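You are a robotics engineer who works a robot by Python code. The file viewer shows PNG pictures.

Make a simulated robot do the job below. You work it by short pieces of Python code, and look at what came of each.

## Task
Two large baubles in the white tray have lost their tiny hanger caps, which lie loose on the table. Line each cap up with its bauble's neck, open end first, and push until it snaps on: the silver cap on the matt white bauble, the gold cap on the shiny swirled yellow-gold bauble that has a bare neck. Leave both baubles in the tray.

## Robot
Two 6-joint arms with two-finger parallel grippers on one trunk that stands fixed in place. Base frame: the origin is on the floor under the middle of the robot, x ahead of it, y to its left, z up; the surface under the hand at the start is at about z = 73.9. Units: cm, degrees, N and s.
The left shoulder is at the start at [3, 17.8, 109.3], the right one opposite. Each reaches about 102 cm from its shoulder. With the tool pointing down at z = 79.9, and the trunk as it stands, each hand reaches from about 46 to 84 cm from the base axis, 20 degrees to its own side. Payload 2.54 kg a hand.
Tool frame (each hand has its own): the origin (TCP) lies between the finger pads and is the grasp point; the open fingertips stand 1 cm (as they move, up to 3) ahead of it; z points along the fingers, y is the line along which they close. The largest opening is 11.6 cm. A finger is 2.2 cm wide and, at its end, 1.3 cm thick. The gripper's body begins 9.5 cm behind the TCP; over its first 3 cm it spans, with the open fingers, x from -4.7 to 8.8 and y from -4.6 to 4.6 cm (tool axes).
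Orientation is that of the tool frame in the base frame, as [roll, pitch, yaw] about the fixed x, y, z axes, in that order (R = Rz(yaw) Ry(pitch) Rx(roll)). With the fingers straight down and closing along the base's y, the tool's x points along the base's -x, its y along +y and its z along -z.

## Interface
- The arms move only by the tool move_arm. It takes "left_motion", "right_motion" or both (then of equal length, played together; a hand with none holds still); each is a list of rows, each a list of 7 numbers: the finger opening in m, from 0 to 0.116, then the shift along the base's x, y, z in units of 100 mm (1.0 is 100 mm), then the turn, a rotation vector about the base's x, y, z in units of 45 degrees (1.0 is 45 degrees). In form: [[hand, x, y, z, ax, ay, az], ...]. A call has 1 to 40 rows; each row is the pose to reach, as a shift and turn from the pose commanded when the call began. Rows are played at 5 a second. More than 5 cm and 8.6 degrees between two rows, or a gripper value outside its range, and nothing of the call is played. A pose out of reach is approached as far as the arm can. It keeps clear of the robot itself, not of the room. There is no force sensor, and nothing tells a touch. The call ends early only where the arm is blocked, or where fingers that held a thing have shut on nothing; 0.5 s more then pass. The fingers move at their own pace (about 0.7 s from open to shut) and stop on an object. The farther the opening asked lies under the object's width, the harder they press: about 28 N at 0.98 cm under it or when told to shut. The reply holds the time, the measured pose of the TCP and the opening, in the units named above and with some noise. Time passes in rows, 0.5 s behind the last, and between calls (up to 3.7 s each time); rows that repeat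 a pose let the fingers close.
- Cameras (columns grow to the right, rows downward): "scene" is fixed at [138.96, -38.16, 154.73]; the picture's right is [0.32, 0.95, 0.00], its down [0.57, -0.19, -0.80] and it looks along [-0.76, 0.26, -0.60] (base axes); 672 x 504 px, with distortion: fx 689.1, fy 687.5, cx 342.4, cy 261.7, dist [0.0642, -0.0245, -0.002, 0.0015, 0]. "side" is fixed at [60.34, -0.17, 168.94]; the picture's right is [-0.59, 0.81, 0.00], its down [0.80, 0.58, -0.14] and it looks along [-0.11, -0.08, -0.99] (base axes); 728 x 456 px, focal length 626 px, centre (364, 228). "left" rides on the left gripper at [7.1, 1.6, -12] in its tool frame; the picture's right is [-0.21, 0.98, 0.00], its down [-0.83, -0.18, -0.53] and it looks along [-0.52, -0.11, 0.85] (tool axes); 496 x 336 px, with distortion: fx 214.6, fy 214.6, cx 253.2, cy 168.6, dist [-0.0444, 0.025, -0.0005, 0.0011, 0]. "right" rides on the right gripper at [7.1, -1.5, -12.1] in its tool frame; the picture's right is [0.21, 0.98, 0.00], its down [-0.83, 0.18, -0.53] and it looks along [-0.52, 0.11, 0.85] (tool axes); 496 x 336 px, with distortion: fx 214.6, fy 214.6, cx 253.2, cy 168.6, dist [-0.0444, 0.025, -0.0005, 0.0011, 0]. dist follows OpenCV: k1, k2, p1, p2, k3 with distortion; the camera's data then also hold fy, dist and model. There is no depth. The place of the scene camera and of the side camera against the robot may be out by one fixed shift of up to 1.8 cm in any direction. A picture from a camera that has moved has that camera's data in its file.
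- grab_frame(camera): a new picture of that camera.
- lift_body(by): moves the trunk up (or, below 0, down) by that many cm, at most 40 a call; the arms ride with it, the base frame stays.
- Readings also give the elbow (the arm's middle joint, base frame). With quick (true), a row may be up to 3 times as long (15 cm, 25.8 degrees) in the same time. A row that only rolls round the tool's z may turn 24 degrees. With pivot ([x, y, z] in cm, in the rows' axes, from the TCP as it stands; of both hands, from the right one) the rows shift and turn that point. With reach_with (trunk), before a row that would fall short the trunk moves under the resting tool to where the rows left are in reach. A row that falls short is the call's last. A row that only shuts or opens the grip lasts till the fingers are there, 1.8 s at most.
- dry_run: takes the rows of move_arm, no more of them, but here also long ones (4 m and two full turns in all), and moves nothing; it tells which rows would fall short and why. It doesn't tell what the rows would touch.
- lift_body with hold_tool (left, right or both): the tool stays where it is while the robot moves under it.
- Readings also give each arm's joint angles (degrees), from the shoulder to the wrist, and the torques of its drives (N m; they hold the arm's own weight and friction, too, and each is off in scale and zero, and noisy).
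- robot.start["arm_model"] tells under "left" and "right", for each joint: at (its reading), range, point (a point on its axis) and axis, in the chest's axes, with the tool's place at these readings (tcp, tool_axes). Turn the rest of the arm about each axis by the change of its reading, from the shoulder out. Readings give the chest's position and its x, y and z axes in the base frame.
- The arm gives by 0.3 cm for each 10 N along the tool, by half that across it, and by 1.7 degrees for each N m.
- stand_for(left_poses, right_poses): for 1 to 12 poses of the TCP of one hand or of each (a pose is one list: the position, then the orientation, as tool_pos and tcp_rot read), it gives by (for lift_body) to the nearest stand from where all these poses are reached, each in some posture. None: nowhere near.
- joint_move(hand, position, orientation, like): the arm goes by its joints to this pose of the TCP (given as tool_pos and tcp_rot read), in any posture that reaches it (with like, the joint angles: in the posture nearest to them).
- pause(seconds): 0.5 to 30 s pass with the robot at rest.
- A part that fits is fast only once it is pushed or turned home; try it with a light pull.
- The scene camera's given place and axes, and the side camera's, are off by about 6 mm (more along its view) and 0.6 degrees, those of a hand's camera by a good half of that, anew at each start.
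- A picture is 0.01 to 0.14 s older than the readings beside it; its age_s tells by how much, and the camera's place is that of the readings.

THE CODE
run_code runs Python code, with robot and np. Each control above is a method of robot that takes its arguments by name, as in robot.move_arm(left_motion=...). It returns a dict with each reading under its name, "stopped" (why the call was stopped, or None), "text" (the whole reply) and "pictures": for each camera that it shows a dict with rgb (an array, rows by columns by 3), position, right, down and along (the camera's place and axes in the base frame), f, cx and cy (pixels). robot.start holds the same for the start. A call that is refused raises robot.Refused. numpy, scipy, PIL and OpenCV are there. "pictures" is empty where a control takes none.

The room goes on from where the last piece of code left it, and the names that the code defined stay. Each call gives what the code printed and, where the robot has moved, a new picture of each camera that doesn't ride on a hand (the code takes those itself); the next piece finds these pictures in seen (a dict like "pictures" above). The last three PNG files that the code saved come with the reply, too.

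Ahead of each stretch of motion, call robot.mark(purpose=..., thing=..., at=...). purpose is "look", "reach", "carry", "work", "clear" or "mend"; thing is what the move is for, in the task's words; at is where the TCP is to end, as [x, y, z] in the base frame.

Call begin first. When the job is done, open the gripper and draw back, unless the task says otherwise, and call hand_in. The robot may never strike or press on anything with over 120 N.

Request:
begin()

```text
The code runs in /workdir/runs/start0.
clock: 0.0
left_tool_pos: [49.41, 14.01, 105.32]
left_tcp_rot: [180.0, -0.1, -179.9]
left_width: 11.6
left_joint angles: [-4.5, 11.0, 0.0, 115.2, 0.0, 89.9, 4.5]
left_joint torques: [1.21, -14.15, 1.18, -10.79, -0.34, 0.23, 0.23]
left_elbow: [9.7, 17.47, 143.89]
right_tool_pos: [53.41, -27.97, 110.1]
right_tcp_rot: [180.0, 0.0, -180.0]
right_width: 11.61
right_joint angles: [11.5, 15.6, 0.0, 104.9, 0.0, 89.9, -11.5]
right_joint torques: [-0.08, -13.77, 0.81, -15.73, -0.16, 0.05, 0.17]
right_elbow: [12.34, -19.9, 143.45]
trunk travel left (down, up): [-14.1, 39.9]
chest position: [0.35, -0.1, 109.2]
chest axes: [[1.0, -0.0002, -0.0026], [0.0002, 1.0, 0.0003], [0.0026, -0.0003, 1.0]]
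at 0 s; pictures: scene, side
```

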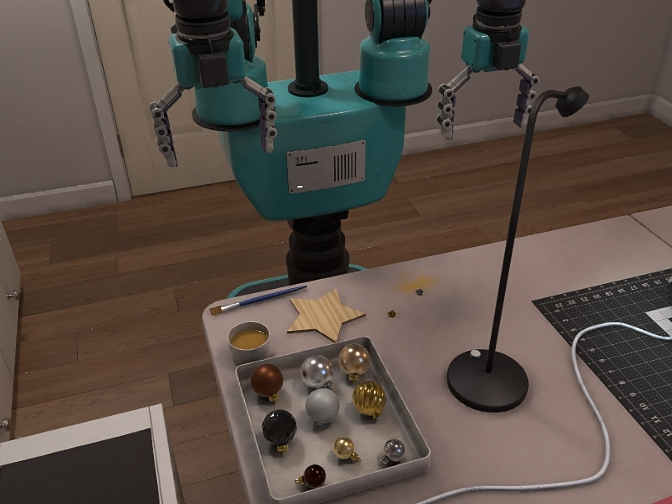

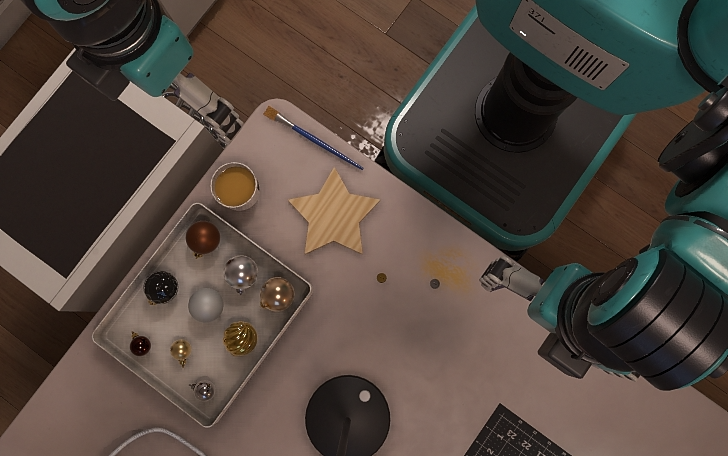

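```python
from PIL import Image
import cv2, json
print(robot.start.keys())
print({k:(v if k!='pictures' else None) for k,v in robot.start.items()})
P=robot.start['pictures']
for k,v in P.items(): print(k,{a:b for a,b in v.items() if a!='rgb'})
def crop(pic,box,s,name):
    im=Image.fromarray(pic['rgb'] if isinstance(pic,dict) else pic).crop(box)
    im=im.resize((im.width*s,im.height*s),Image.BICUBIC); im.save(name)
crop(P['scene'],(220,270,450,504),5,'a.png')
crop(P['side'],(130,200,460,430),4,'b.png')
r=robot.grab_frame(camera='left'); r2=robot.grab_frame(camera='right')
print(r.keys())
Image.fromarray(np.vstack([r['pictures']['left']['rgb'],r2['pictures']['right']['rgb']])).resize((992,1344),Image.BICUBIC).save('c.png')
```

```text
dict_keys(['stopped', 'text', 'clock', 'left_tool_pos', 'left_tcp_rot', 'left_width', 'left_joint angles', 'left_joint torques', 'left_elbow', 'right_tool_pos', 'right_tcp_rot', 'right_width', 'right_joint angles', 'right_joint torques', 'right_elbow', 'trunk travel left (down, up)', 'chest position', 'chest axes', 'pictures', 'arm_model'])
{'stopped': None, 'text': 'clock: 0.0\nleft_tool_pos: [49.41, 14.01, 105.32]\nleft_tcp_rot: [180.0, -0.1, -179.9]\nleft_width: 11.6\nleft_joint angles: [-4.5, 11.0, 0.0, 115.2, 0.0, 89.9, 4.5]\nleft_joint torques: [1.21, -14.15, 1.18, -10.79, -0.34, 0.23, 0.23]\nleft_elbow: [9.7, 17.47, 143.89]\nright_tool_pos: [53.41, -27.97, 110.1]\nright_tcp_rot: [180.0, 0.0, -180.0]\nright_width: 11.61\nright_joint angles: [11.5, 15.6, 0.0, 104.9, 0.0, 89.9, -11.5]\nright_joint torques: [-0.08, -13.77, 0.81, -15.73, -0.16, 0.05, 0.17]\nright_elbow: [12.34, -19.9, 143.45]\ntrunk travel left (down, up): [-14.1, 39.9]\nchest position: [0.35, -0.1, 109.2]\nchest axes: [[1.0, -0.0002, -0.0026], [0.0002, 1.0, 0.0003], [0.0026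, -0.0003, 1.0]]', 'clock': 0.0, 'left_tool_pos': [49.41, 14.01, 105.32], 'left_tcp_rot': [180.0, -0.1, -179.9], 'left_width': 11.6, 'left_joint angles': [-4.5, 11.0, 0.0, 115.2, 0.0, 89.9, 4.5], 'left_joint torques': [1.21, -14.15, 1.18, -10.79, -0.34, 0.23, 0.23], 'left_elbow': [9.7, 17.47, 143.89], 'right_tool_pos': [53.41, -27.97, 110.1], 'right_tcp_rot': [180.0, 0.0, -180.0], 'right_width': 11.61, 'right_joint angles': [11.5, 15.6, 0.0, 104.9, 0.0, 89.9, -11.5], 'right_joint torques': [-0.08, -13.77, 0.81, -15.73, -0.16, 0.05, 0.17], 'right_elbow': [12.34, -19.9, 143.45], 'trunk travel left (down, up)': [-14.1, 39.9], 'chest position': [0.35, -0.1, 109.2], 'chest axes': [[1.0, -0.0002, -0.0026], [0.0002, 1.0, 0.0003], [0.0026, -0.0003, 1.0]], 'pictures': None, 'arm_model': {'left': {'at': [-4.51, 10.95, 0.0, 115.23, -0.01, 89.9, 4.49], 'range': [[-129.0, 129.0], [-52.0, 84.0], [0.0, 0.0], [28.0, 167.0], [-164.0, 164.0], [-115.0, 115.0], [-172.0, 172.0]], 'point': [[2.76, 17.84, -16.24], [2.71, 17.85, 0.13], [4.7, 17.7, 10.55], [9.32, 17.33, 34.87], [38.79, 15.01, 21.03], [48.76, 14.22, 21.06], [48.79, 14.22, 14.56]], 'axis': [[-0.0026, 0.0003, 1.0], [0.0, 0.0, 0.0], [0.0, 0.0, 0.0], [0.0, 0.0, 0.0], [-0.9969, 0.0786, -0.0026], [0.0786, 0.9969, 0.0], [-0.0043, 0.0003, 1.0]], 'slides': [False, False, False, False, False, False, False], 'tcp': [48.87, 14.22, -3.44], 'tool_axes': [[-1.0, 0.0002, -0.0043], [0.0002, 1.0, -0.0003], [0.0043, -0.0003, -1.0]]}, 'right': {'at': [11.47, 15.58, 0.0, 104.86, -0.01, 89.89, -11.46], 'range': [[-129.0, 129.0], [-52.0, 84.0], [0.0, 0.0], [28.0, 167.0], [-164.0, 164.0], [-115.0, 115.0], [-172.0, 172.0]], 'point': [[2.76, -17.78, -16.23], [2.71, -17.78, 0.14], [5.48, -18.34, 10.37], [11.93, -19.65, 34.23], [42.87, -25.93, 25.94], [52.67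, -27.92, 25.97], [52.7, -27.92, 19.47]], 'axis': [[0.0026, -0.0003, -1.0], [0.0, 0.0, 0.0], [0.0, 0.0, 0.0], [0.0, 0.0, 0.0], [0.98, -0.1989, 0.0026], [0.1989, 0.98, 0.0001], [0.0044, -0.0008, -1.0]], 'slides': [False, False, False, False, False, False, False], 'tcp': [52.78, -27.94, 1.47], 'tool_axes': [[-1.0, 0.0003, -0.0044], [0.0003, 1.0, -0.0008], [0.0044, -0.0008, -1.0]]}}}
scene {'position': array([138.96, -38.16, 154.73]), 'right': array([0.32  , 0.9474, 0.    ]), 'down': array([ 0.569 , -0.1922, -0.7996]), 'along': array([-0.7575,  0.2559, -0.6006]), 'f': 689.1, 'cx': 342.4, 'cy': 261.7, 'fy': 687.5, 'dist': array([ 0.0642, -0.0245, -0.002 ,  0.0015,  0.    ]), 'model': 'radial', 'age_s': 0.051}
right {'position': array([ 46.14, -29.56, 122.21]), 'right': array([-0.2159,  0.9764,  0.    ]), 'down': array([0.8274, 0.183 , 0.531 ]), 'along': array([ 0.5184,  0.1147, -0.8474]), 'f': 214.6, 'cx': 253.2, 'cy': 168.6, 'fy': 214.6, 'dist': array([-0.0444,  0.025 , -0.0005,  0.0011,  0.    ]), 'model': 'radial', 'age_s': 0.035}
left {'position': array([ 42.48,  15.79, 117.39]), 'right': array([2.170e-01, 9.762e-01, 9.000e-04]), 'down': array([ 0.8264, -0.1842,  0.5322]), 'along': array([ 0.5196, -0.1148, -0.8466]), 'f': 214.6, 'cx': 253.2, 'cy': 168.6, 'fy': 214.6, 'dist': array([-0.0444,  0.025 , -0.0005,  0.0011,  0.    ]), 'model': 'radial', 'age_s': 0.045}
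side {'position': array([ 60.34,  -0.17, 168.94]), 'right': array([-0.5895,  0.8078,  0.    ]), 'down': array([ 0.8   ,  0.5838, -0.1383]), 'along': array([-0.1117, -0.0815, -0.9904]), 'f': 626.4, 'cx': 364.0, 'cy': 228.0, 'age_s': 0.081}
dict_keys(['stopped', 'text', 'taken', 'pictures'])
at 0 s; pictures: a.png, b.png, c.png
```

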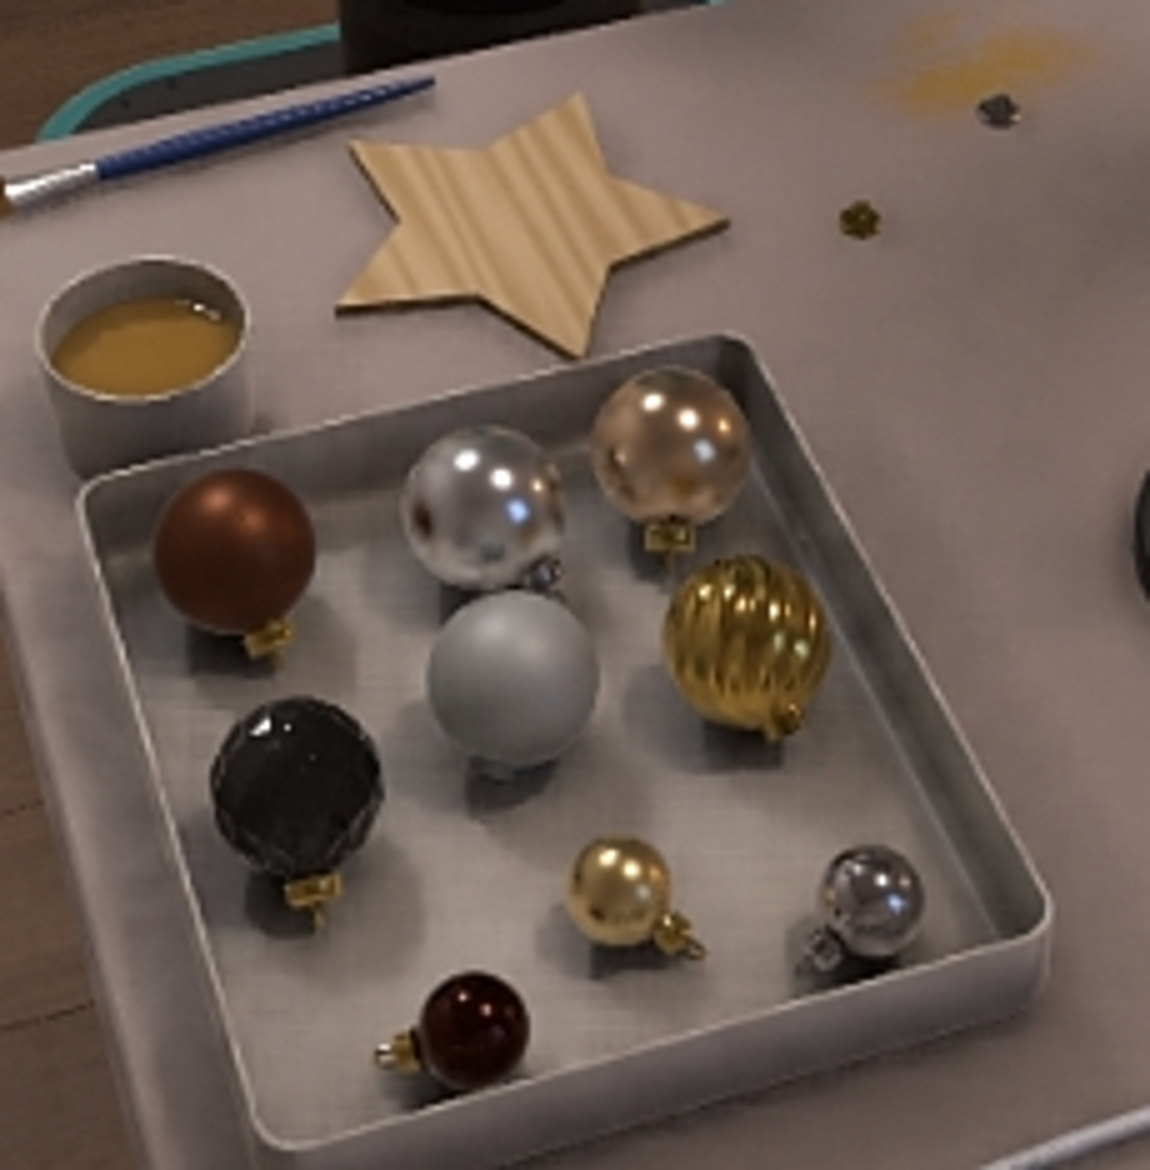

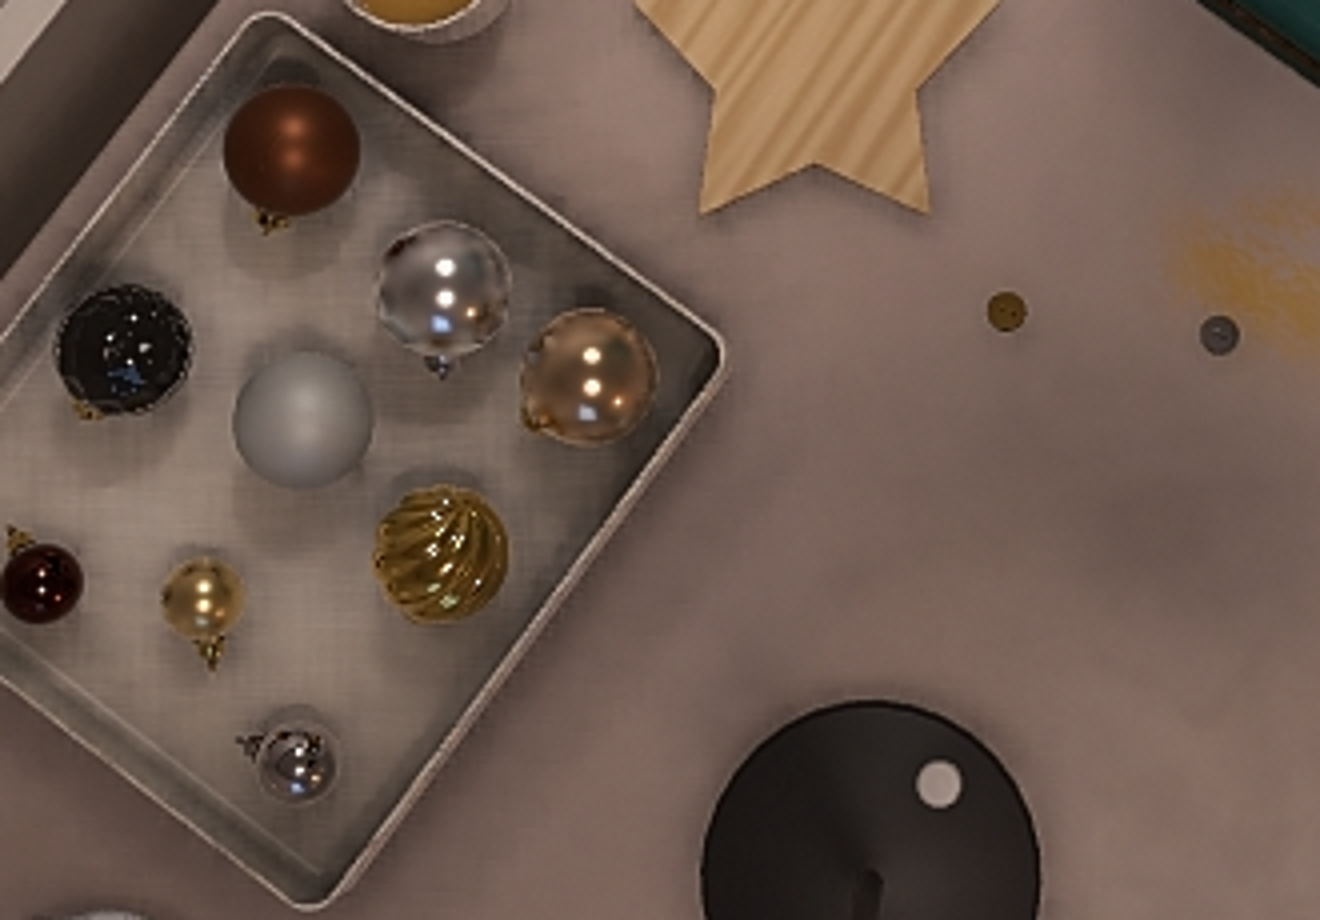

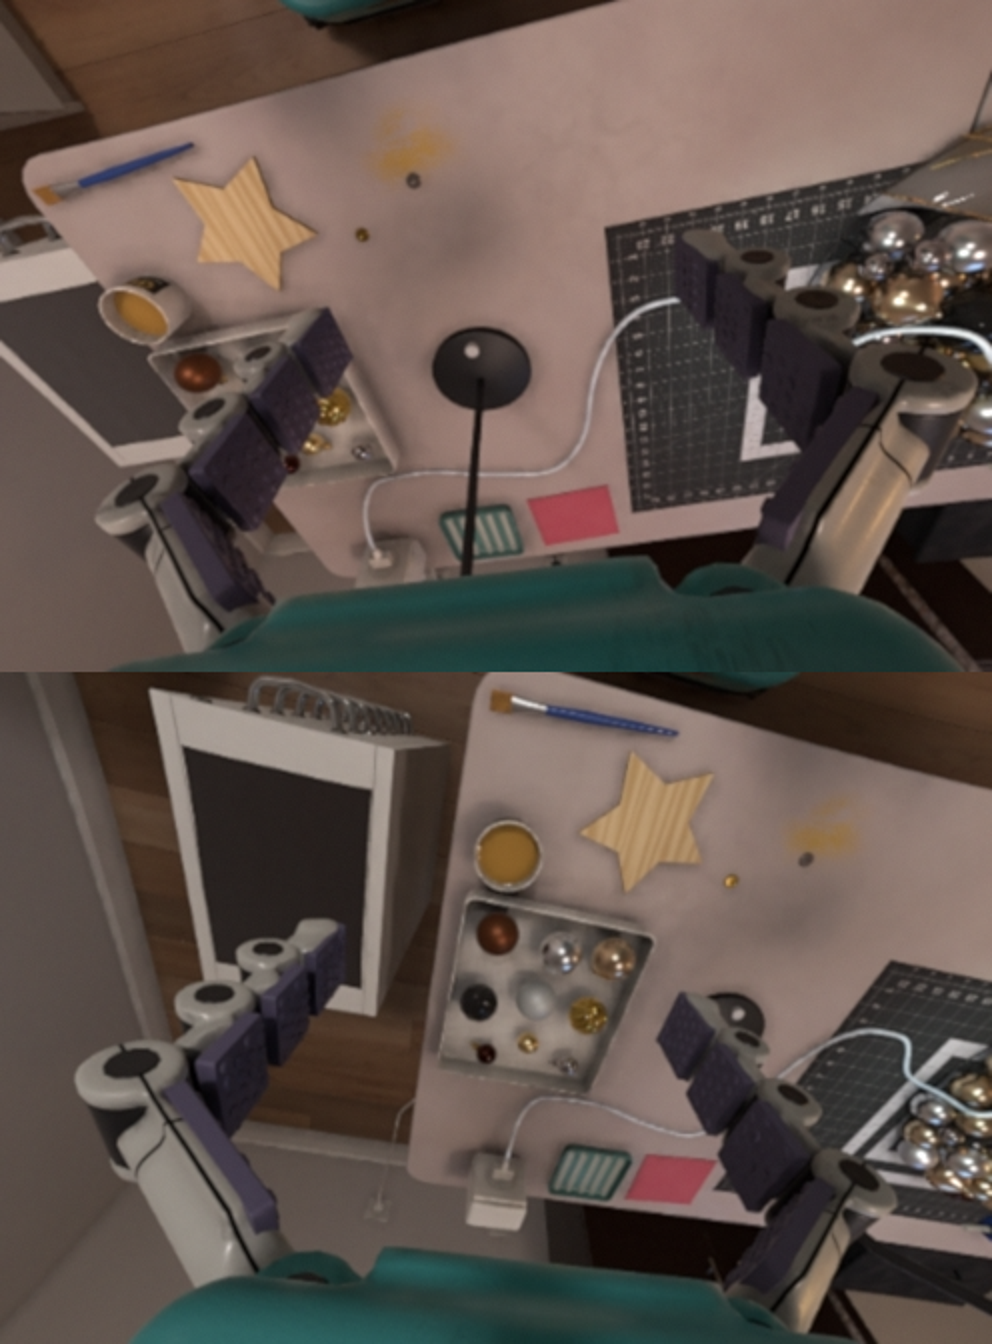

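```python
from scipy.spatial.transform import Rotation as Rot
from scipy.optimize import least_squares
def grab(cam,n=1):
    ps=[robot.grab_frame(camera=cam)['pictures'][cam] for i in range(n)]
    p=dict(ps[-1]); p['rgbf']=np.mean([q['rgb'].astype(float) for q in ps],0); p['rgb']=p['rgbf'].round().astype(np.uint8)
    for k in ['position','right','down','along']: p[k]=np.mean([q[k] for q in ps],0)
    return p
def KD(p):
    K=np.array([[p['f'],0,p['cx']],[0,p.get('fy',p['f']),p['cy']],[0,0,1.]]); D=np.array(p.get('dist',np.zeros(5)),float); return K,D
def RC(p): return np.array([p['right'],p['down'],p['along']])
def proj(p,X):
    X=np.atleast_2d(X).astype(float); K,D=KD(p)
    c=(X-p['position'])@RC(p).T
    return cv2.projectPoints(c,np.zeros(3),np.zeros(3),K,D)[0].reshape(-1,2)
def ray(p,uv):
    K,D=KD(p); n=cv2.undistortPoints(np.array(uv,float).reshape(-1,1,2),K,D).reshape(-1,2)
    d=np.c_[n,np.ones(len(n))]@RC(p); d/=np.linalg.norm(d,axis=1)[:,None]; return d[0] if len(d)==1 else d
def onz(p,uv,z):
    d=ray(p,uv); return p['position']+d*(z-p['position'][2])/d[2]
def tri(obs):
    A=np.zeros((3,3));b=np.zeros(3)
    for p,uv in obs:
        d=ray(p,uv);M=np.eye(3)-np.outer(d,d);A+=M;b+=M@p['position']
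    X=np.linalg.solve(A,b); return X,[np.round(proj(p,X)[0]-uv,1) for p,uv in obs]
def zoom(p,c,h,s,gain=1.0):
    x0=int(round(c[0]))-h;y0=int(round(c[1]))-h
    im=Image.fromarray(np.clip(p['rgb'].astype(float)*gain,0,255).astype(np.uint8)).crop((x0,y0,x0+2*h,y0+2*h))
    return np.array(im.resize((2*h*s,2*h*s),Image.BICUBIC))
def save(a,n): Image.fromarray(a).save(n)
np.set_printoptions(precision=3,suppress=True)
import time
t=time.time()
S0={c:grab(c,8) for c in ['scene','side','left','right']}
print(time.time()-t, robot.grab_frame(camera='side')['text'])
save(np.vstack([np.hstack([zoom(S0['scene'],(392,314),10,16,1.5),zoom(S0['side'],(381,278),10,16,1.5),zoom(S0['left'],(181,117),10,16,1.5),zoom(S0['right'],(365,104),10,16,1.5)]),
np.hstack([zoom(S0['scene'],(420,292),10,16,1.5),zoom(S0['side'],(435,284),10,16,1.5),zoom(S0['left'],(207,90),10,16,1.5),zoom(S0['right'],(403,93),10,16,1.5)])]),'a.png')
save(np.vstack([np.hstack([zoom(S0['scene'],(322,408),28,8,1.5),zoom(S0['side'],(206,305),28,8,1.5),zoom(S0['right'],(268,163),14,16,1.5)]),
np.hstack([zoom(S0['scene'],(370,401),28,8,1.5),zoom(S0['side'],(240,339),28,8,1.5),zoom(S0['right'],(294,172),14,16,1.5)])]),'b.png')
```

```text
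15.934854745864868 taken
at 0 s; pictures: a.png, b.png
```

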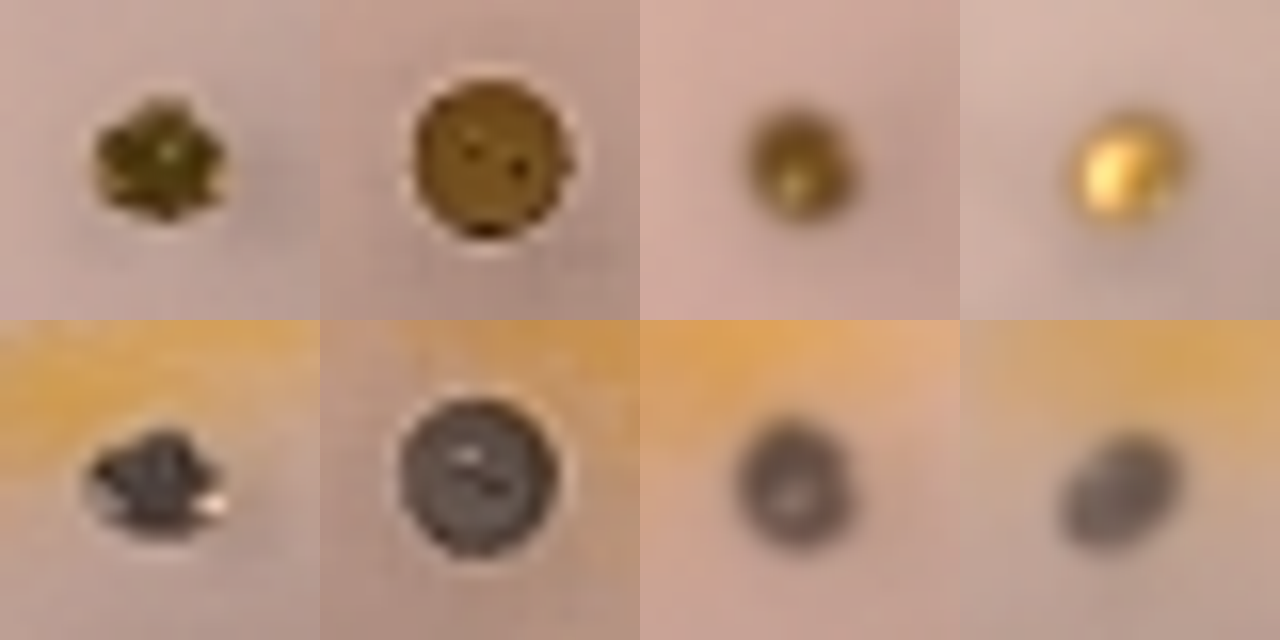

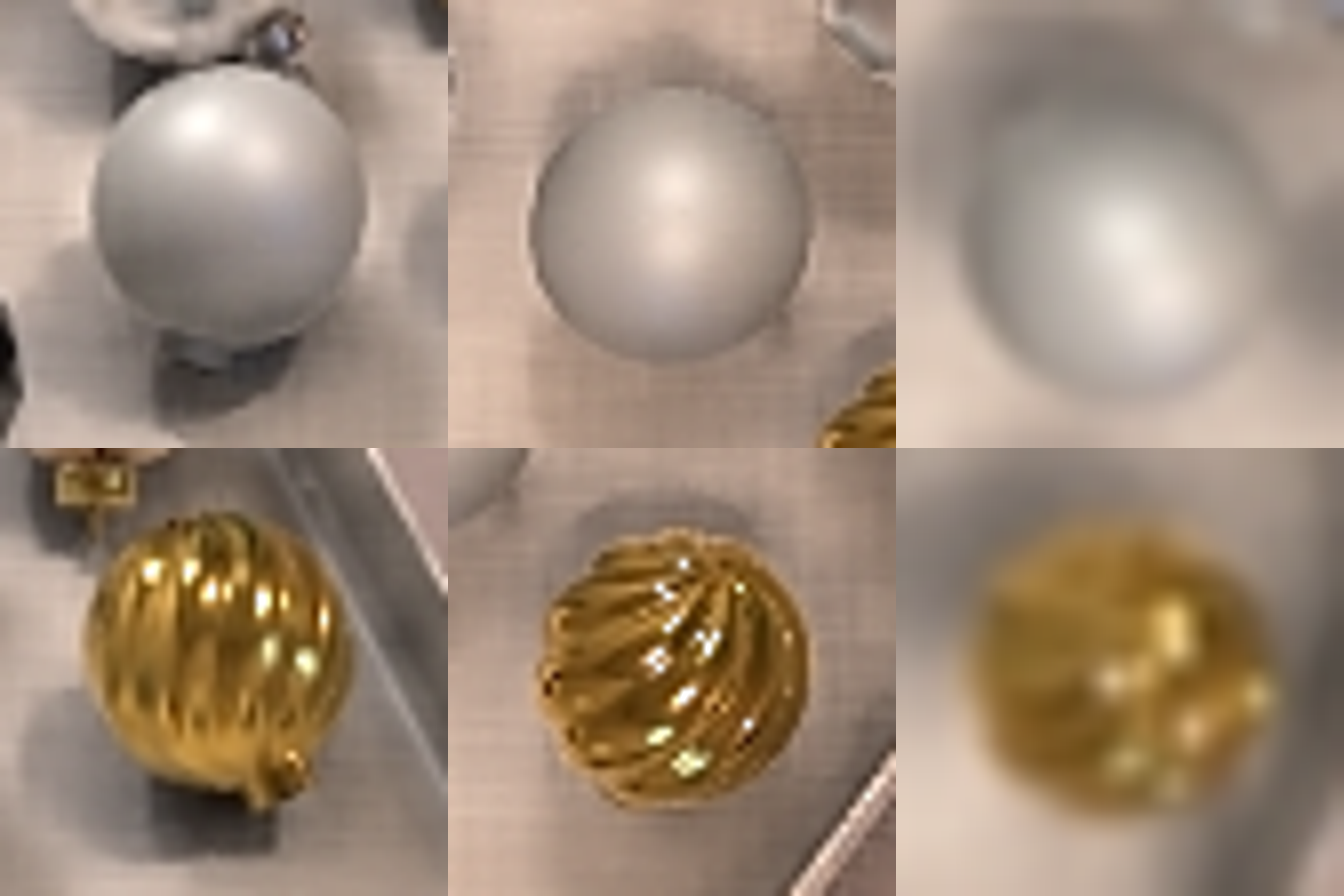

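```python
def unz(c,h,s,px): return np.array([round(c[0])-h+(px[0]+.5)/s-.5, round(c[1])-h+(px[1]+.5)/s-.5])
sc,sd,L0,R0=S0['scene'],S0['side'],S0['left'],S0['right']
ob={}
ob['gcap']=[(sc,unz((392,314),10,16,(160,172))),(sd,unz((381,278),10,16,(171,160))),(L0,unz((181,117),10,16,(163,167))),(R0,unz((365,104),10,16,(168,170)))]
ob['scap']=[(sc,unz((420,292),10,16,(155,173))),(sd,unz((435,284),10,16,(159,159))),(L0,unz((207,90),10,16,(155,165))),(R0,unz((403,93),10,16,(160,172)))]
ob['white']=[(sc,unz((322,408),28,8,(228,206))),(sd,unz((206,305),28,8,(222,222))),(R0,unz((268,163),14,16,(230,240)))]
ob['gold']=[(sc,unz((370,401),28,8,(220,200))),(sd,unz((240,339),28,8,(227,222))),(R0,unz((294,172),14,16,(226,212)))]
for k,o in ob.items():
    print(k,tri(o),tri(o[:2]))
    print('   ',[onz(p,uv,74.3 if 'cap' in k else 76.7) for p,uv in o])
A=lambda x,y:np.array([220+(x+.5)/5-.5,270+(y+.5)/5-.5]); B=lambda x,y:np.array([130+(x+.5)/4-.5,200+(y+.5)/4-.5])
for k,a,b in [('brown',(234,551),(292,150)),('silver',(484,508),(444,290)),('champ',(672,447),(589,376)),('black',(297,786),(123,349)),('sgold',(620,891),(203,598)),('ssilver',(870,900),(298,764)),('red',(473,1030),(43,583)),('tray1',(735,335),(722,352)),('tray2',(1048,925),(310,908)),('tray3',(82,488),(268,14)),('star1',(730,221),(929,213)),('star2',(581,355),(700,213))]:
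    print(k,tri([(sc,A(*a)),(sd,B(*b))]))
print('lampbtn',tri([(sc,(475,353)),(sd,(364.5,396)),(L0,(236,175.5))]))
print('lampfoot',tri([(sc,(489,371)),(sd,(347,420)),(L0,(240.5,190))]))
print(ray(sc,(572,100)),ray(sc,(537,105)))
for z in [100,105,110,115,120]: print(onz(sc,(572,100),z),onz(sc,(535,108),z))
save(np.array(Image.fromarray(sc['rgb']).resize((1344,1008),Image.BICUBIC)),'a.png')
```

```text
gcap (array([53.873, -1.436, 73.611]), [array([-6.6,  0.1]), array([ 1.1, -1.7]), array([4.3, 0.8]), array([1.2, 1.9])]) (array([54.436, -0.962, 74.041]), [array([-2.8, -0.3]), array([1.6, 3. ])])
    [array([54.949, -0.64 , 74.3  ]), array([54.23 , -1.411, 74.3  ]), array([53.318, -1.985, 74.3  ]), array([53.429, -2.319, 74.3  ])]
scap (array([49.835,  5.632, 73.576]), [array([-6.6,  0.4]), array([ 1.2, -1.7]), array([4.7, 0.9]), array([1.1, 2.2])]) (array([50.438,  6.084, 74.085]), [array([-2.9, -0.2]), array([1.7, 3.2])])
    [array([50.907,  6.442, 74.3  ]), array([50.224,  5.595, 74.3  ]), array([49.343,  4.962, 74.3  ]), array([49.42,  4.61, 74.3 ])]
white (array([ 72.548, -19.634,  76.042]), [array([-4.6,  1.6]), array([3. , 0.1]), array([1.2, 1.7])]) (array([ 72.875, -19.448,  76.772]), [array([-2.8, -0.5]), array([1.4, 2.6])])
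    [array([ 73.043, -19.06 ,  76.7  ]), array([ 72.712, -19.861,  76.7  ]), array([ 71.758, -20.178,  76.7  ])]
gold (array([ 73.383, -12.523,  75.926]), [array([-4.6,  2.2]), array([ 3.3, -0.4]), array([1.2, 2. ])]) (array([ 73.761, -12.383,  76.84 ]), [array([-2.7, -0.3]), array([1.3, 2.5])])
    [array([ 73.843, -11.974,  76.7  ]), array([ 73.606, -12.776,  76.7  ]), array([ 72.414, -13.301,  76.7  ])]
brown (array([ 65.29 , -25.938,  76.769]), [array([-2.2, -0.5]), array([1.2, 2.1])])
silver (array([ 66.087, -18.194,  76.835]), [array([-2.3, -0.4]), array([1.2, 2.2])])
champ (array([ 65.493, -11.895,  76.918]), [array([-2.9, -0.4]), array([1.5, 2.8])])
black (array([ 74.727, -26.388,  76.769]), [array([-2.5, -0.5]), array([1.3, 2.2])])
sgold (array([ 80.305, -18.621,  75.654]), [array([-3. , -0.4]), array([1.3, 2.6])])
ssilver (array([ 82.904, -12.144,  75.756]), [array([-3. , -0.3]), array([1.3, 2.7])])
red (array([ 83.325, -23.768,  75.567]), [array([-2.6, -0.4]), array([1.2, 2.2])])
tray1 (array([61.915, -8.448, 77.536]), [array([-2.7, -0.4]), array([1.5, 2.8])])
tray2 (array([86.244, -8.465, 77.273]), [array([-3.8, -0.3]), array([1.5, 3.4])])
tray3 (array([ 61.739, -29.76 ,  77.293]), [array([-1.5, -0.4]), array([0.9, 1.4])])
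star1 (array([53.19 , -5.456, 74.411]), [array([-3.1, -0.4]), array([1.8, 3.3])])
star2 (array([ 58.252, -12.535,  74.61 ]), [array([-2.6, -0.4]), array([1.4, 2.6])])
lampbtn (array([69.489,  6.719, 76.048]), [array([-6.6,  0. ]), array([ 0.7, -0.4]), array([4.2, 1.6])])
lampfoot (array([73.775,  6.738, 76.124]), [array([-7.8,  0. ]), array([0.7, 0.5]), array([4.2, 1.5])])
[-0.727  0.568 -0.385] [-0.749  0.531 -0.396]
[ 35.519  42.598 100.   ] [ 36.29   34.251 100.   ]
[ 44.969  35.221 105.   ] [ 45.669  27.635 105.   ]
[ 54.419  27.843 110.   ] [ 55.049  21.02  110.   ]
[ 63.869  20.465 115.   ] [ 64.429  14.405 115.   ]
[ 73.32   13.087 120.   ] [ 73.809   7.79  120.   ]
at 0 s; pictures: a.png
```

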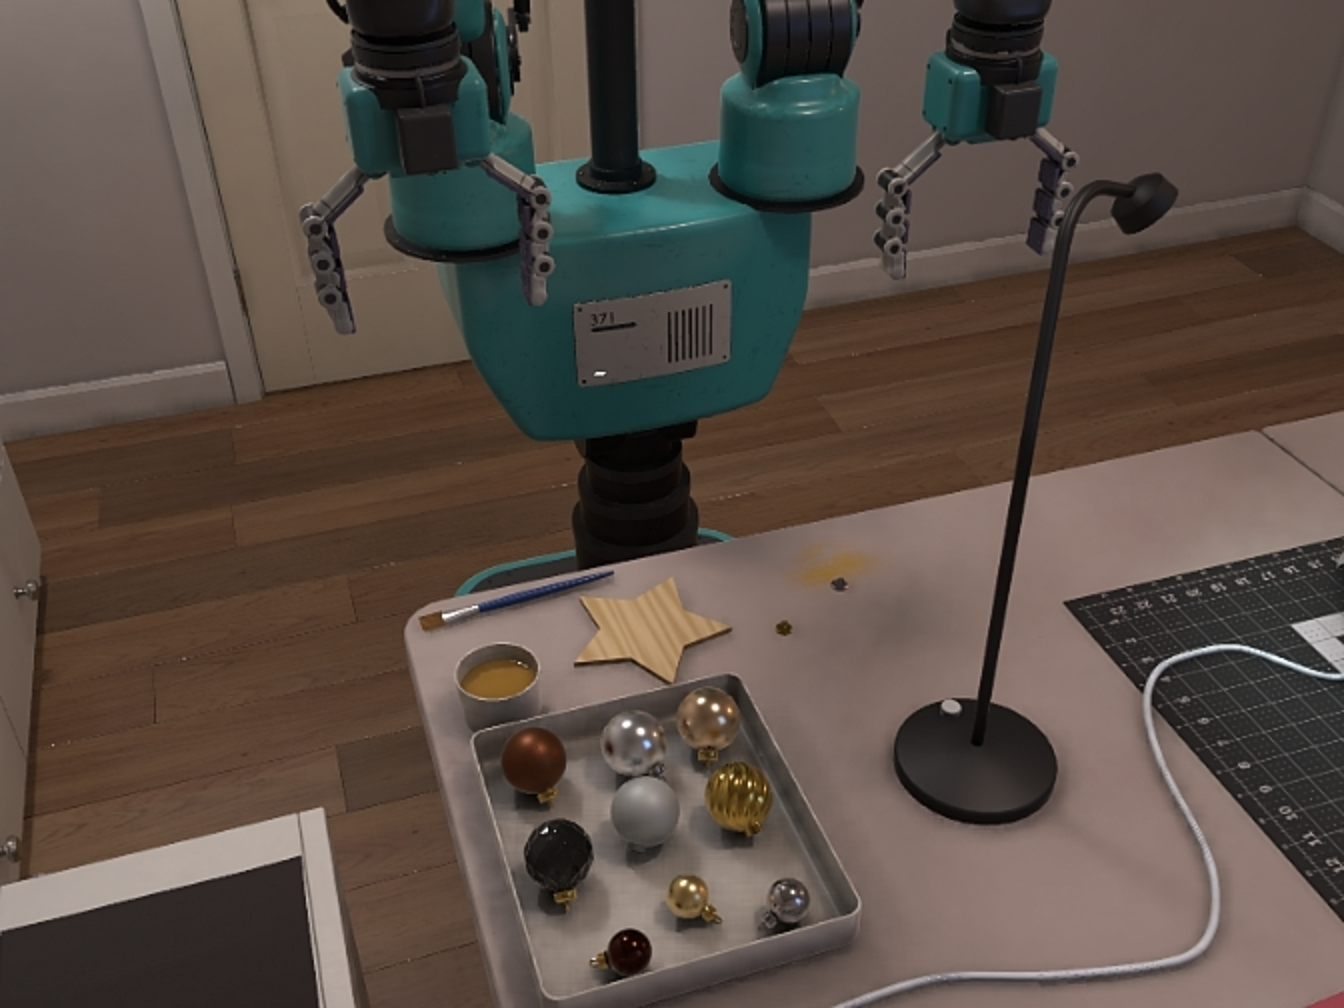

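```python
def Rof(rpy): return Rot.from_euler('xyz',rpy,degrees=True).as_matrix()
def rpy(R): return Rot.from_matrix(R).as_euler('xyz',degrees=True)
def zoomm(p,c,h,s,pts=(),gain=1.5,col=(0,255,0)):
    z=zoom(p,c,h,s,gain).copy()
    for q in pts:
        u=((q[0]-(round(c[0])-h)+.5)*s-.5,(q[1]-(round(c[1])-h)+.5)*s-.5)
        if abs(u[0])<1e4 and abs(u[1])<1e4: cv2.circle(z,(int(round(u[0])),int(round(u[1]))),2,col,-1)
    return z
st=robot.start
def tips(pos,rot,w,ext):
    R=Rof(rot); return np.array([np.array(pos)+R@np.array([sx*1.1,sy*w/2,ext]) for sy in(-1,1) for sx in (1,-1)])
tl=tips(st['left_tool_pos'],st['left_tcp_rot'],11.6,1); tr=tips(st['right_tool_pos'],st['right_tcp_rot'],11.6,1)
rows=[]
for p,t in [(L0,tl),(R0,tr)]:
    q=proj(p,t); print(q)
    rows.append(np.hstack([zoomm(p,q[:2].mean(0),25,12,q,2),zoomm(p,q[2:].mean(0),25,12,q,2)]))
save(np.vstack(rows),'a.png')
rows=[]
for p,t in [(sc,tl),(sc,tr)]:
    q=proj(p,t); print(q)
    rows.append(np.hstack([zoomm(p,q[:2].mean(0)-[0,15],30,10,q,2),zoomm(p,q[2:].mean(0)-[0,15],30,10,q,2)]))
save(np.vstack(rows),'b.png')
ql=proj(sd,tl);qr=proj(sd,tr);print(ql,qr)
save(np.hstack([zoomm(sd,(505,275),40,8,ql,2),zoomm(sd,(215,120),40,8,qr,2)]),'c.png')
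```

```text
[[165.796 158.147]
 [178.243 182.907]
 [334.198 123.405]
 [334.953 153.098]]
[[169.457 128.141]
 [168.995 157.102]
 [336.105 161.485]
 [324.153 185.849]]
[[435.672 135.866]
 [441.574 141.892]
 [500.503 125.141]
 [507.241 130.85 ]]
[[169.143 161.339]
 [171.34  168.919]
 [252.937 148.825]
 [256.493 155.936]]
[[498.222 268.791]
 [486.146 286.086]
 [592.45  335.814]
 [580.554 353.622]] [[140.845  51.099]
 [127.004  68.001]
 [232.18  116.868]
 [218.491 134.291]]
at 0 s; pictures: a.png, b.png, c.png
```

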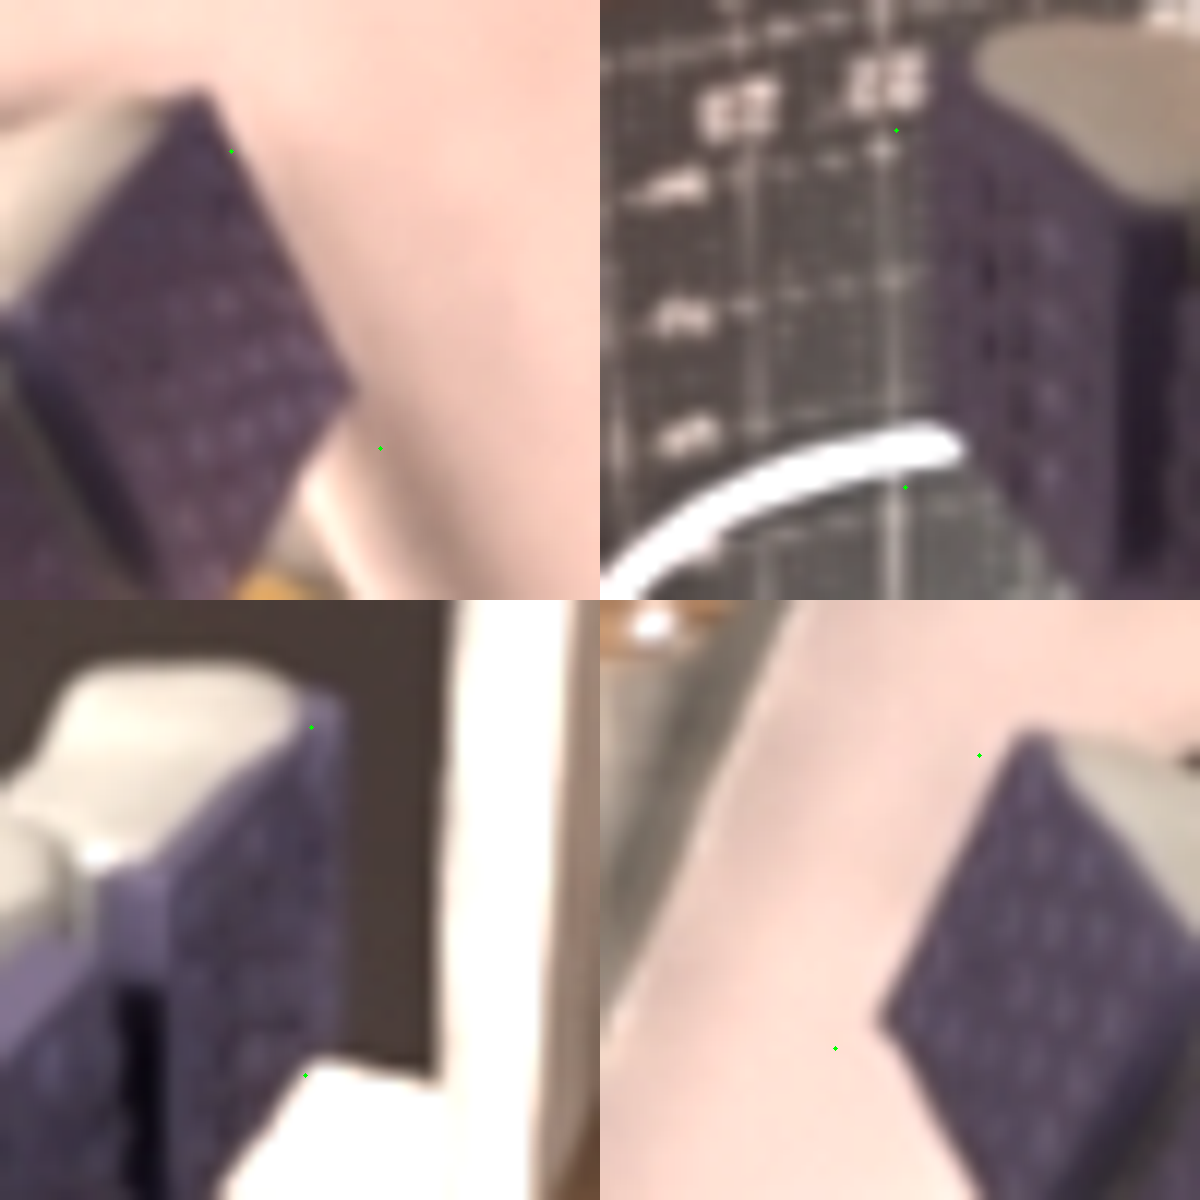

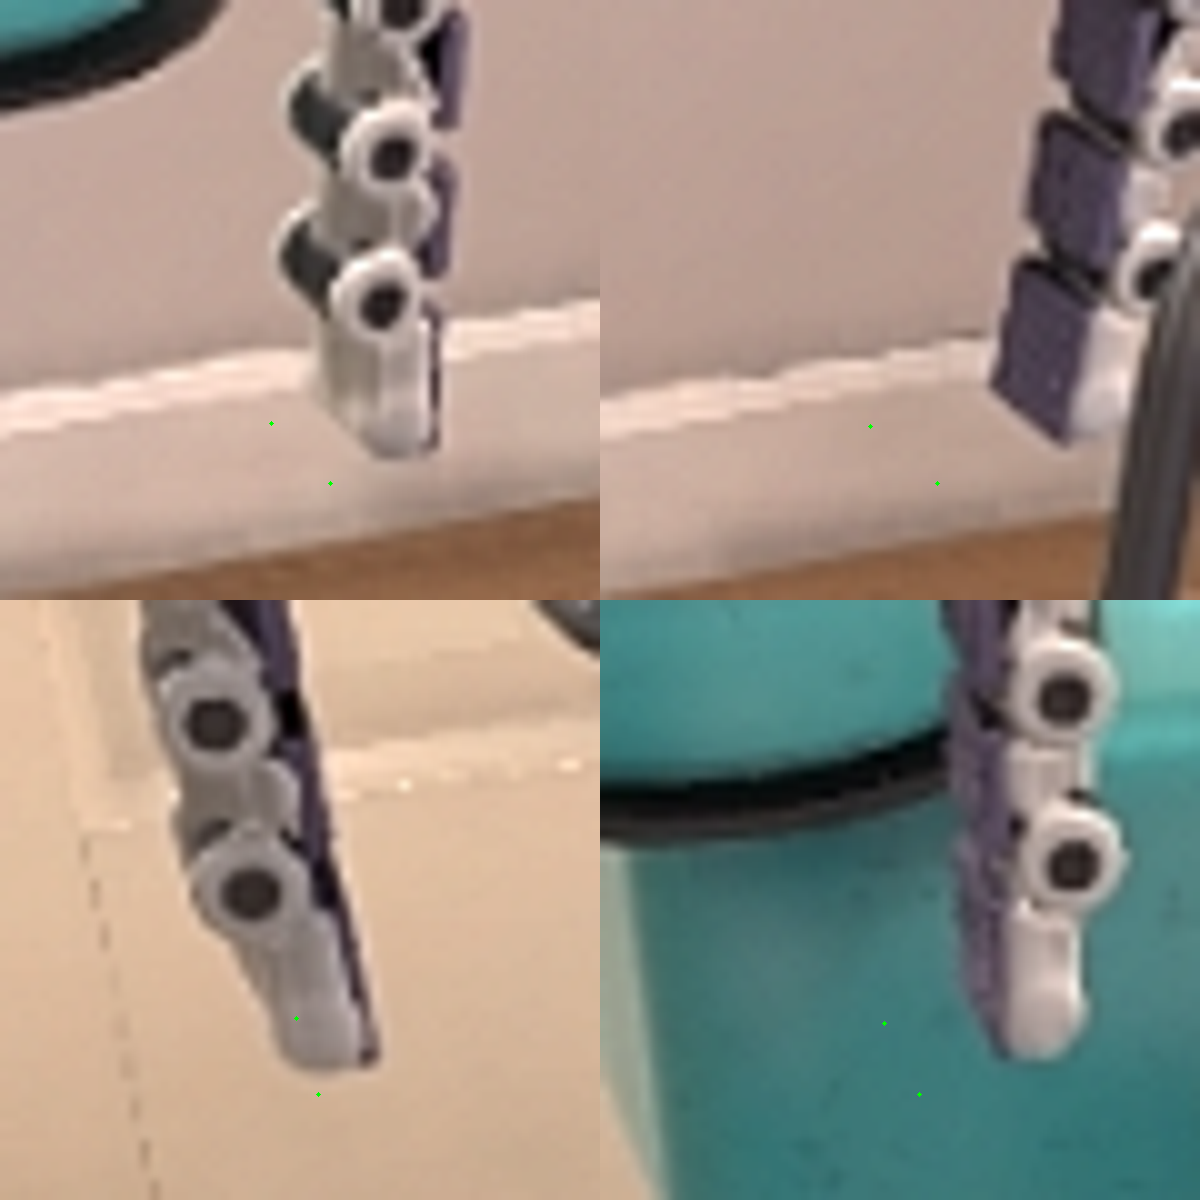

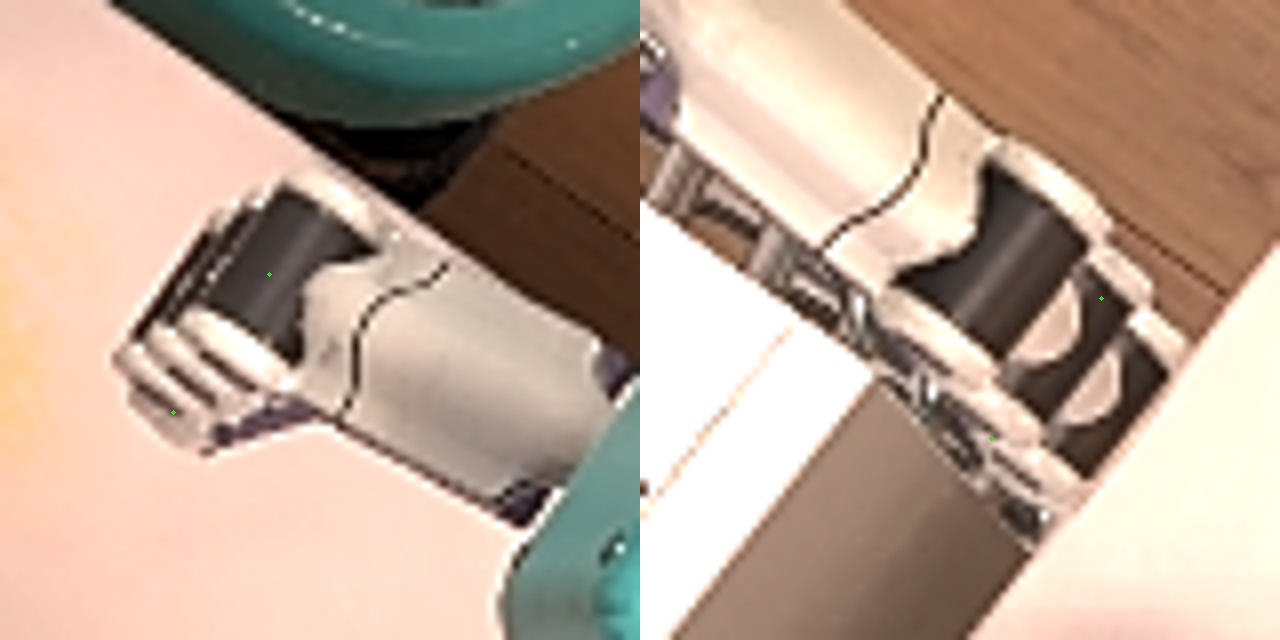

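```python
# nominal mounts from start
MOUNT={}
for h in ['left','right']:
    p=st['pictures'][h]; R=Rof(st[h+'_tcp_rot']); t=np.array(st[h+'_tool_pos'])
    MOUNT[h]=(RC(p)@R, R.T@(p['position']-t)); print(MOUNT[h])
for i in range(4):
    p=robot.grab_frame(camera='left')['pictures']['left']; print(p['position'],p['along'])
from scipy.ndimage import map_coordinates, gaussian_filter
def samp(img,P):
    return np.stack([map_coordinates(img[...,c],[P[...,1],P[...,0]],order=3,mode='nearest') for c in range(3)],-1)
star_sd=np.array([[335,168],[351,194],[380,200],[360,223],[362,253],[333.5,240.5],[305,253],[308,223],[288,201],[319,194]],float)
starX=np.array([onz(sd,u,74.4) for u in star_sd])
def polyfit_img(p,V,it=3,w=2.5):
    V=V.copy(); img=p['rgbf']
    for _ in range(it):
        Ls=[]
        for i in range(len(V)):
            a,b=V[i],V[(i+1)%len(V)]; d=(b-a)/np.linalg.norm(b-a); n=np.array([d[1],-d[0]])
            ts=np.linspace(.22,.78,12); ss=np.linspace(-w,w,41)
            G=a+ts[:,None,None]*(b-a)+ss[None,:,None]*n
            c=samp(img,G); f=c[...,1]-c[...,2]+0.15*c[...,0]
            g=np.clip(-np.gradient(f,axis=1),0,None)**2
            s=(g*ss).sum(1)/g.sum(1); pts=a+ts[:,None]*(b-a)+s[:,None]*n
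            m=pts.mean(0); nn=np.linalg.svd(pts-m)[2][1]; Ls.append((nn,nn@m))
        V=np.array([np.linalg.solve([Ls[i-1][0],Ls[i][0]],[Ls[i-1][1],Ls[i][1]]) for i in range(len(V))])
    return V
ims=[];starV={}
for k,p in S0.items():
    V=proj(p,starX); im=p['rgbf']; m=(im[...,1]-im[...,2]>22); c=V.mean(0)
    n,lab,stt,cen=cv2.connectedComponentsWithStats(m.astype(np.uint8)); l=lab[int(c[1]),int(c[0])]
    V=V+cen[l]-c; V=polyfit_img(p,V); starV[k]=V
    ims.append(zoomm(p,V.mean(0),50,6,V,1.2))
save(np.vstack([np.hstack(ims[:2]),np.hstack(ims[2:])]),'a.png')
```

```text
(array([[-0.219,  0.976, -0.001],
       [-0.825, -0.186, -0.534],
       [-0.521, -0.116,  0.846]]), array([  6.948,   1.792, -12.058]))
(array([[ 0.216,  0.976,  0.   ],
       [-0.827,  0.183, -0.531],
       [-0.518,  0.115,  0.847]]), array([  7.27,  -1.59, -12.11]))
[ 42.48  15.79 117.39] [ 0.52  -0.115 -0.847]
[ 42.48  15.79 117.39] [ 0.52  -0.115 -0.847]
[ 42.48  15.79 117.39] [ 0.52  -0.115 -0.847]
[ 42.48  15.79 117.39] [ 0.52  -0.115 -0.847]
at 0 s; pictures: a.png
```

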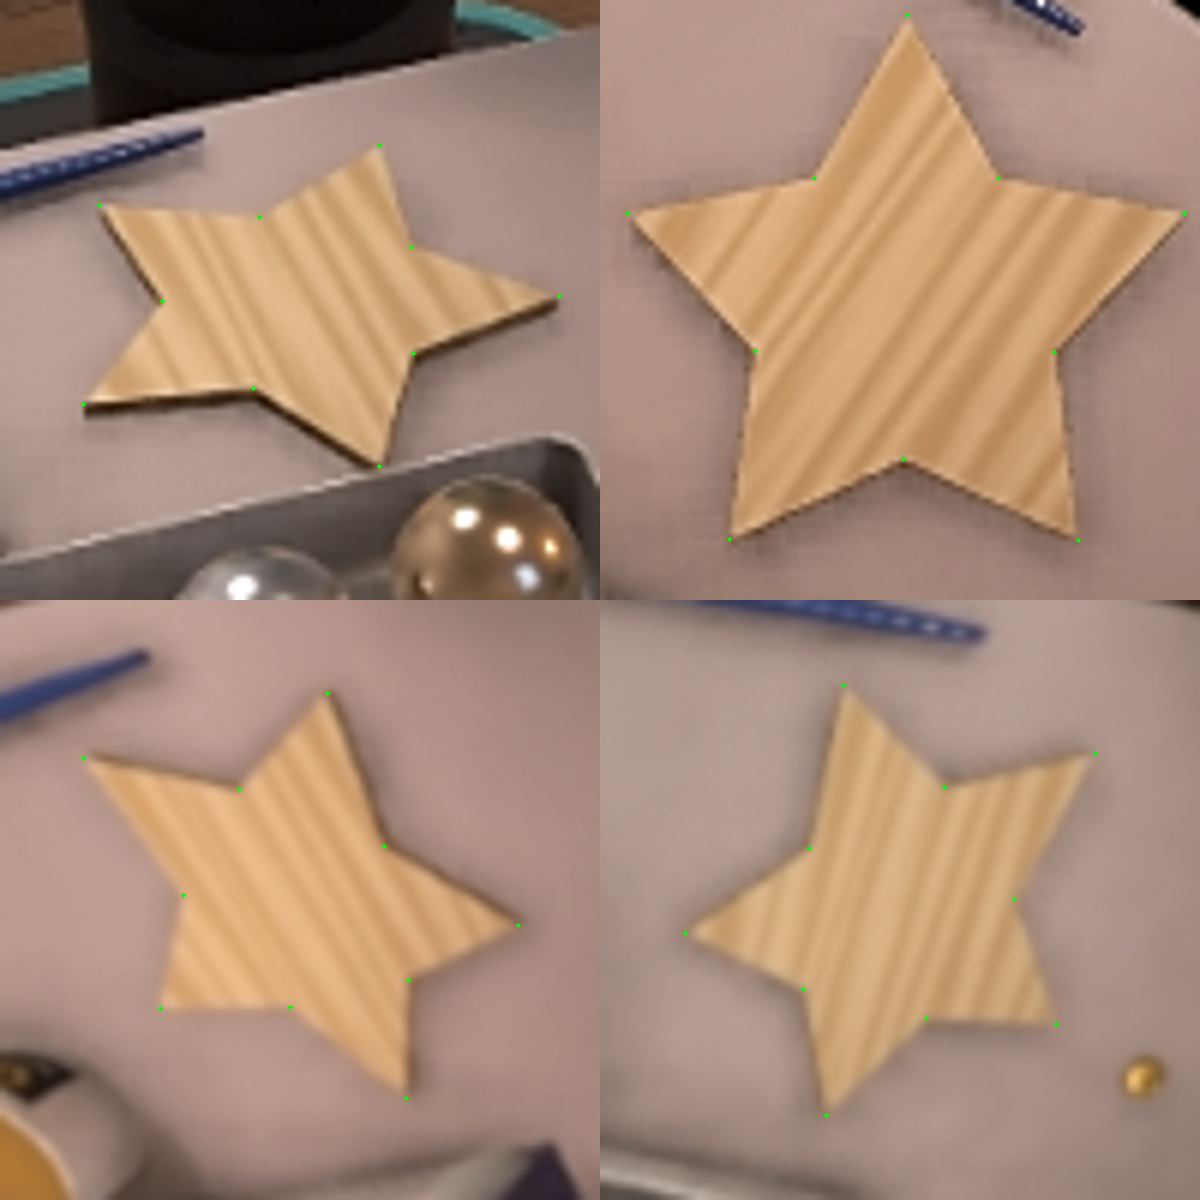

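```python
def sheet(items,name,h=10,s=12,ncol=5,gain=1.5):
    ims=[]
    for i,(p,c) in enumerate(items):
        z=zoomm(p,c,h,s,[c],gain); cv2.putText(z,str(i),(3,14),0,0.5,(255,255,0),1); ims.append(z)
    while len(ims)%ncol: ims.append(np.zeros_like(ims[0]))
    save(np.vstack([np.hstack(ims[i:i+ncol]) for i in range(0,len(ims),ncol)]),name)
def blob(p,c,r,sign=1,it=4):
    g=p['rgbf'].mean(2); c=np.array(c,float); Y,X=np.mgrid[:g.shape[0],:g.shape[1]]
    for _ in range(it):
        d=np.hypot(X-c[0],Y-c[1]); bg=np.median(g[(d>r)&(d<r+1.5)]); w=np.clip(sign*(g-bg),0,None)*(d<=r); w=np.clip(w-0.15*w.max(),0,0.6*w.max())
        c=np.array([(w*X).sum(),(w*Y).sum()])/w.sum()
    return c
btn=[(sc,blob(sc,(475,353),6.5)),(sd,blob(sd,(364.5,396),8)),(L0,blob(L0,(236,175.5),6)),(R0,blob(R0,(369,171),6))]
items=btn+[(sc,(531,301)),(sd,(500,404)),(L0,(302,113)),(R0,(445,144)),(sc,(306.5,286)),(sd,(363,168)),(L0,(96,73)),(R0,(339,31))]
print(btn[0][1],btn[1][1],btn[2][1],btn[3][1])
sheet(items,'a.png',ncol=4,s=15)
```

```text
[474.811 350.424] [364.306 395.599] [235.59  174.982] [368.563 170.652]
at 0 s; pictures: a.png
```

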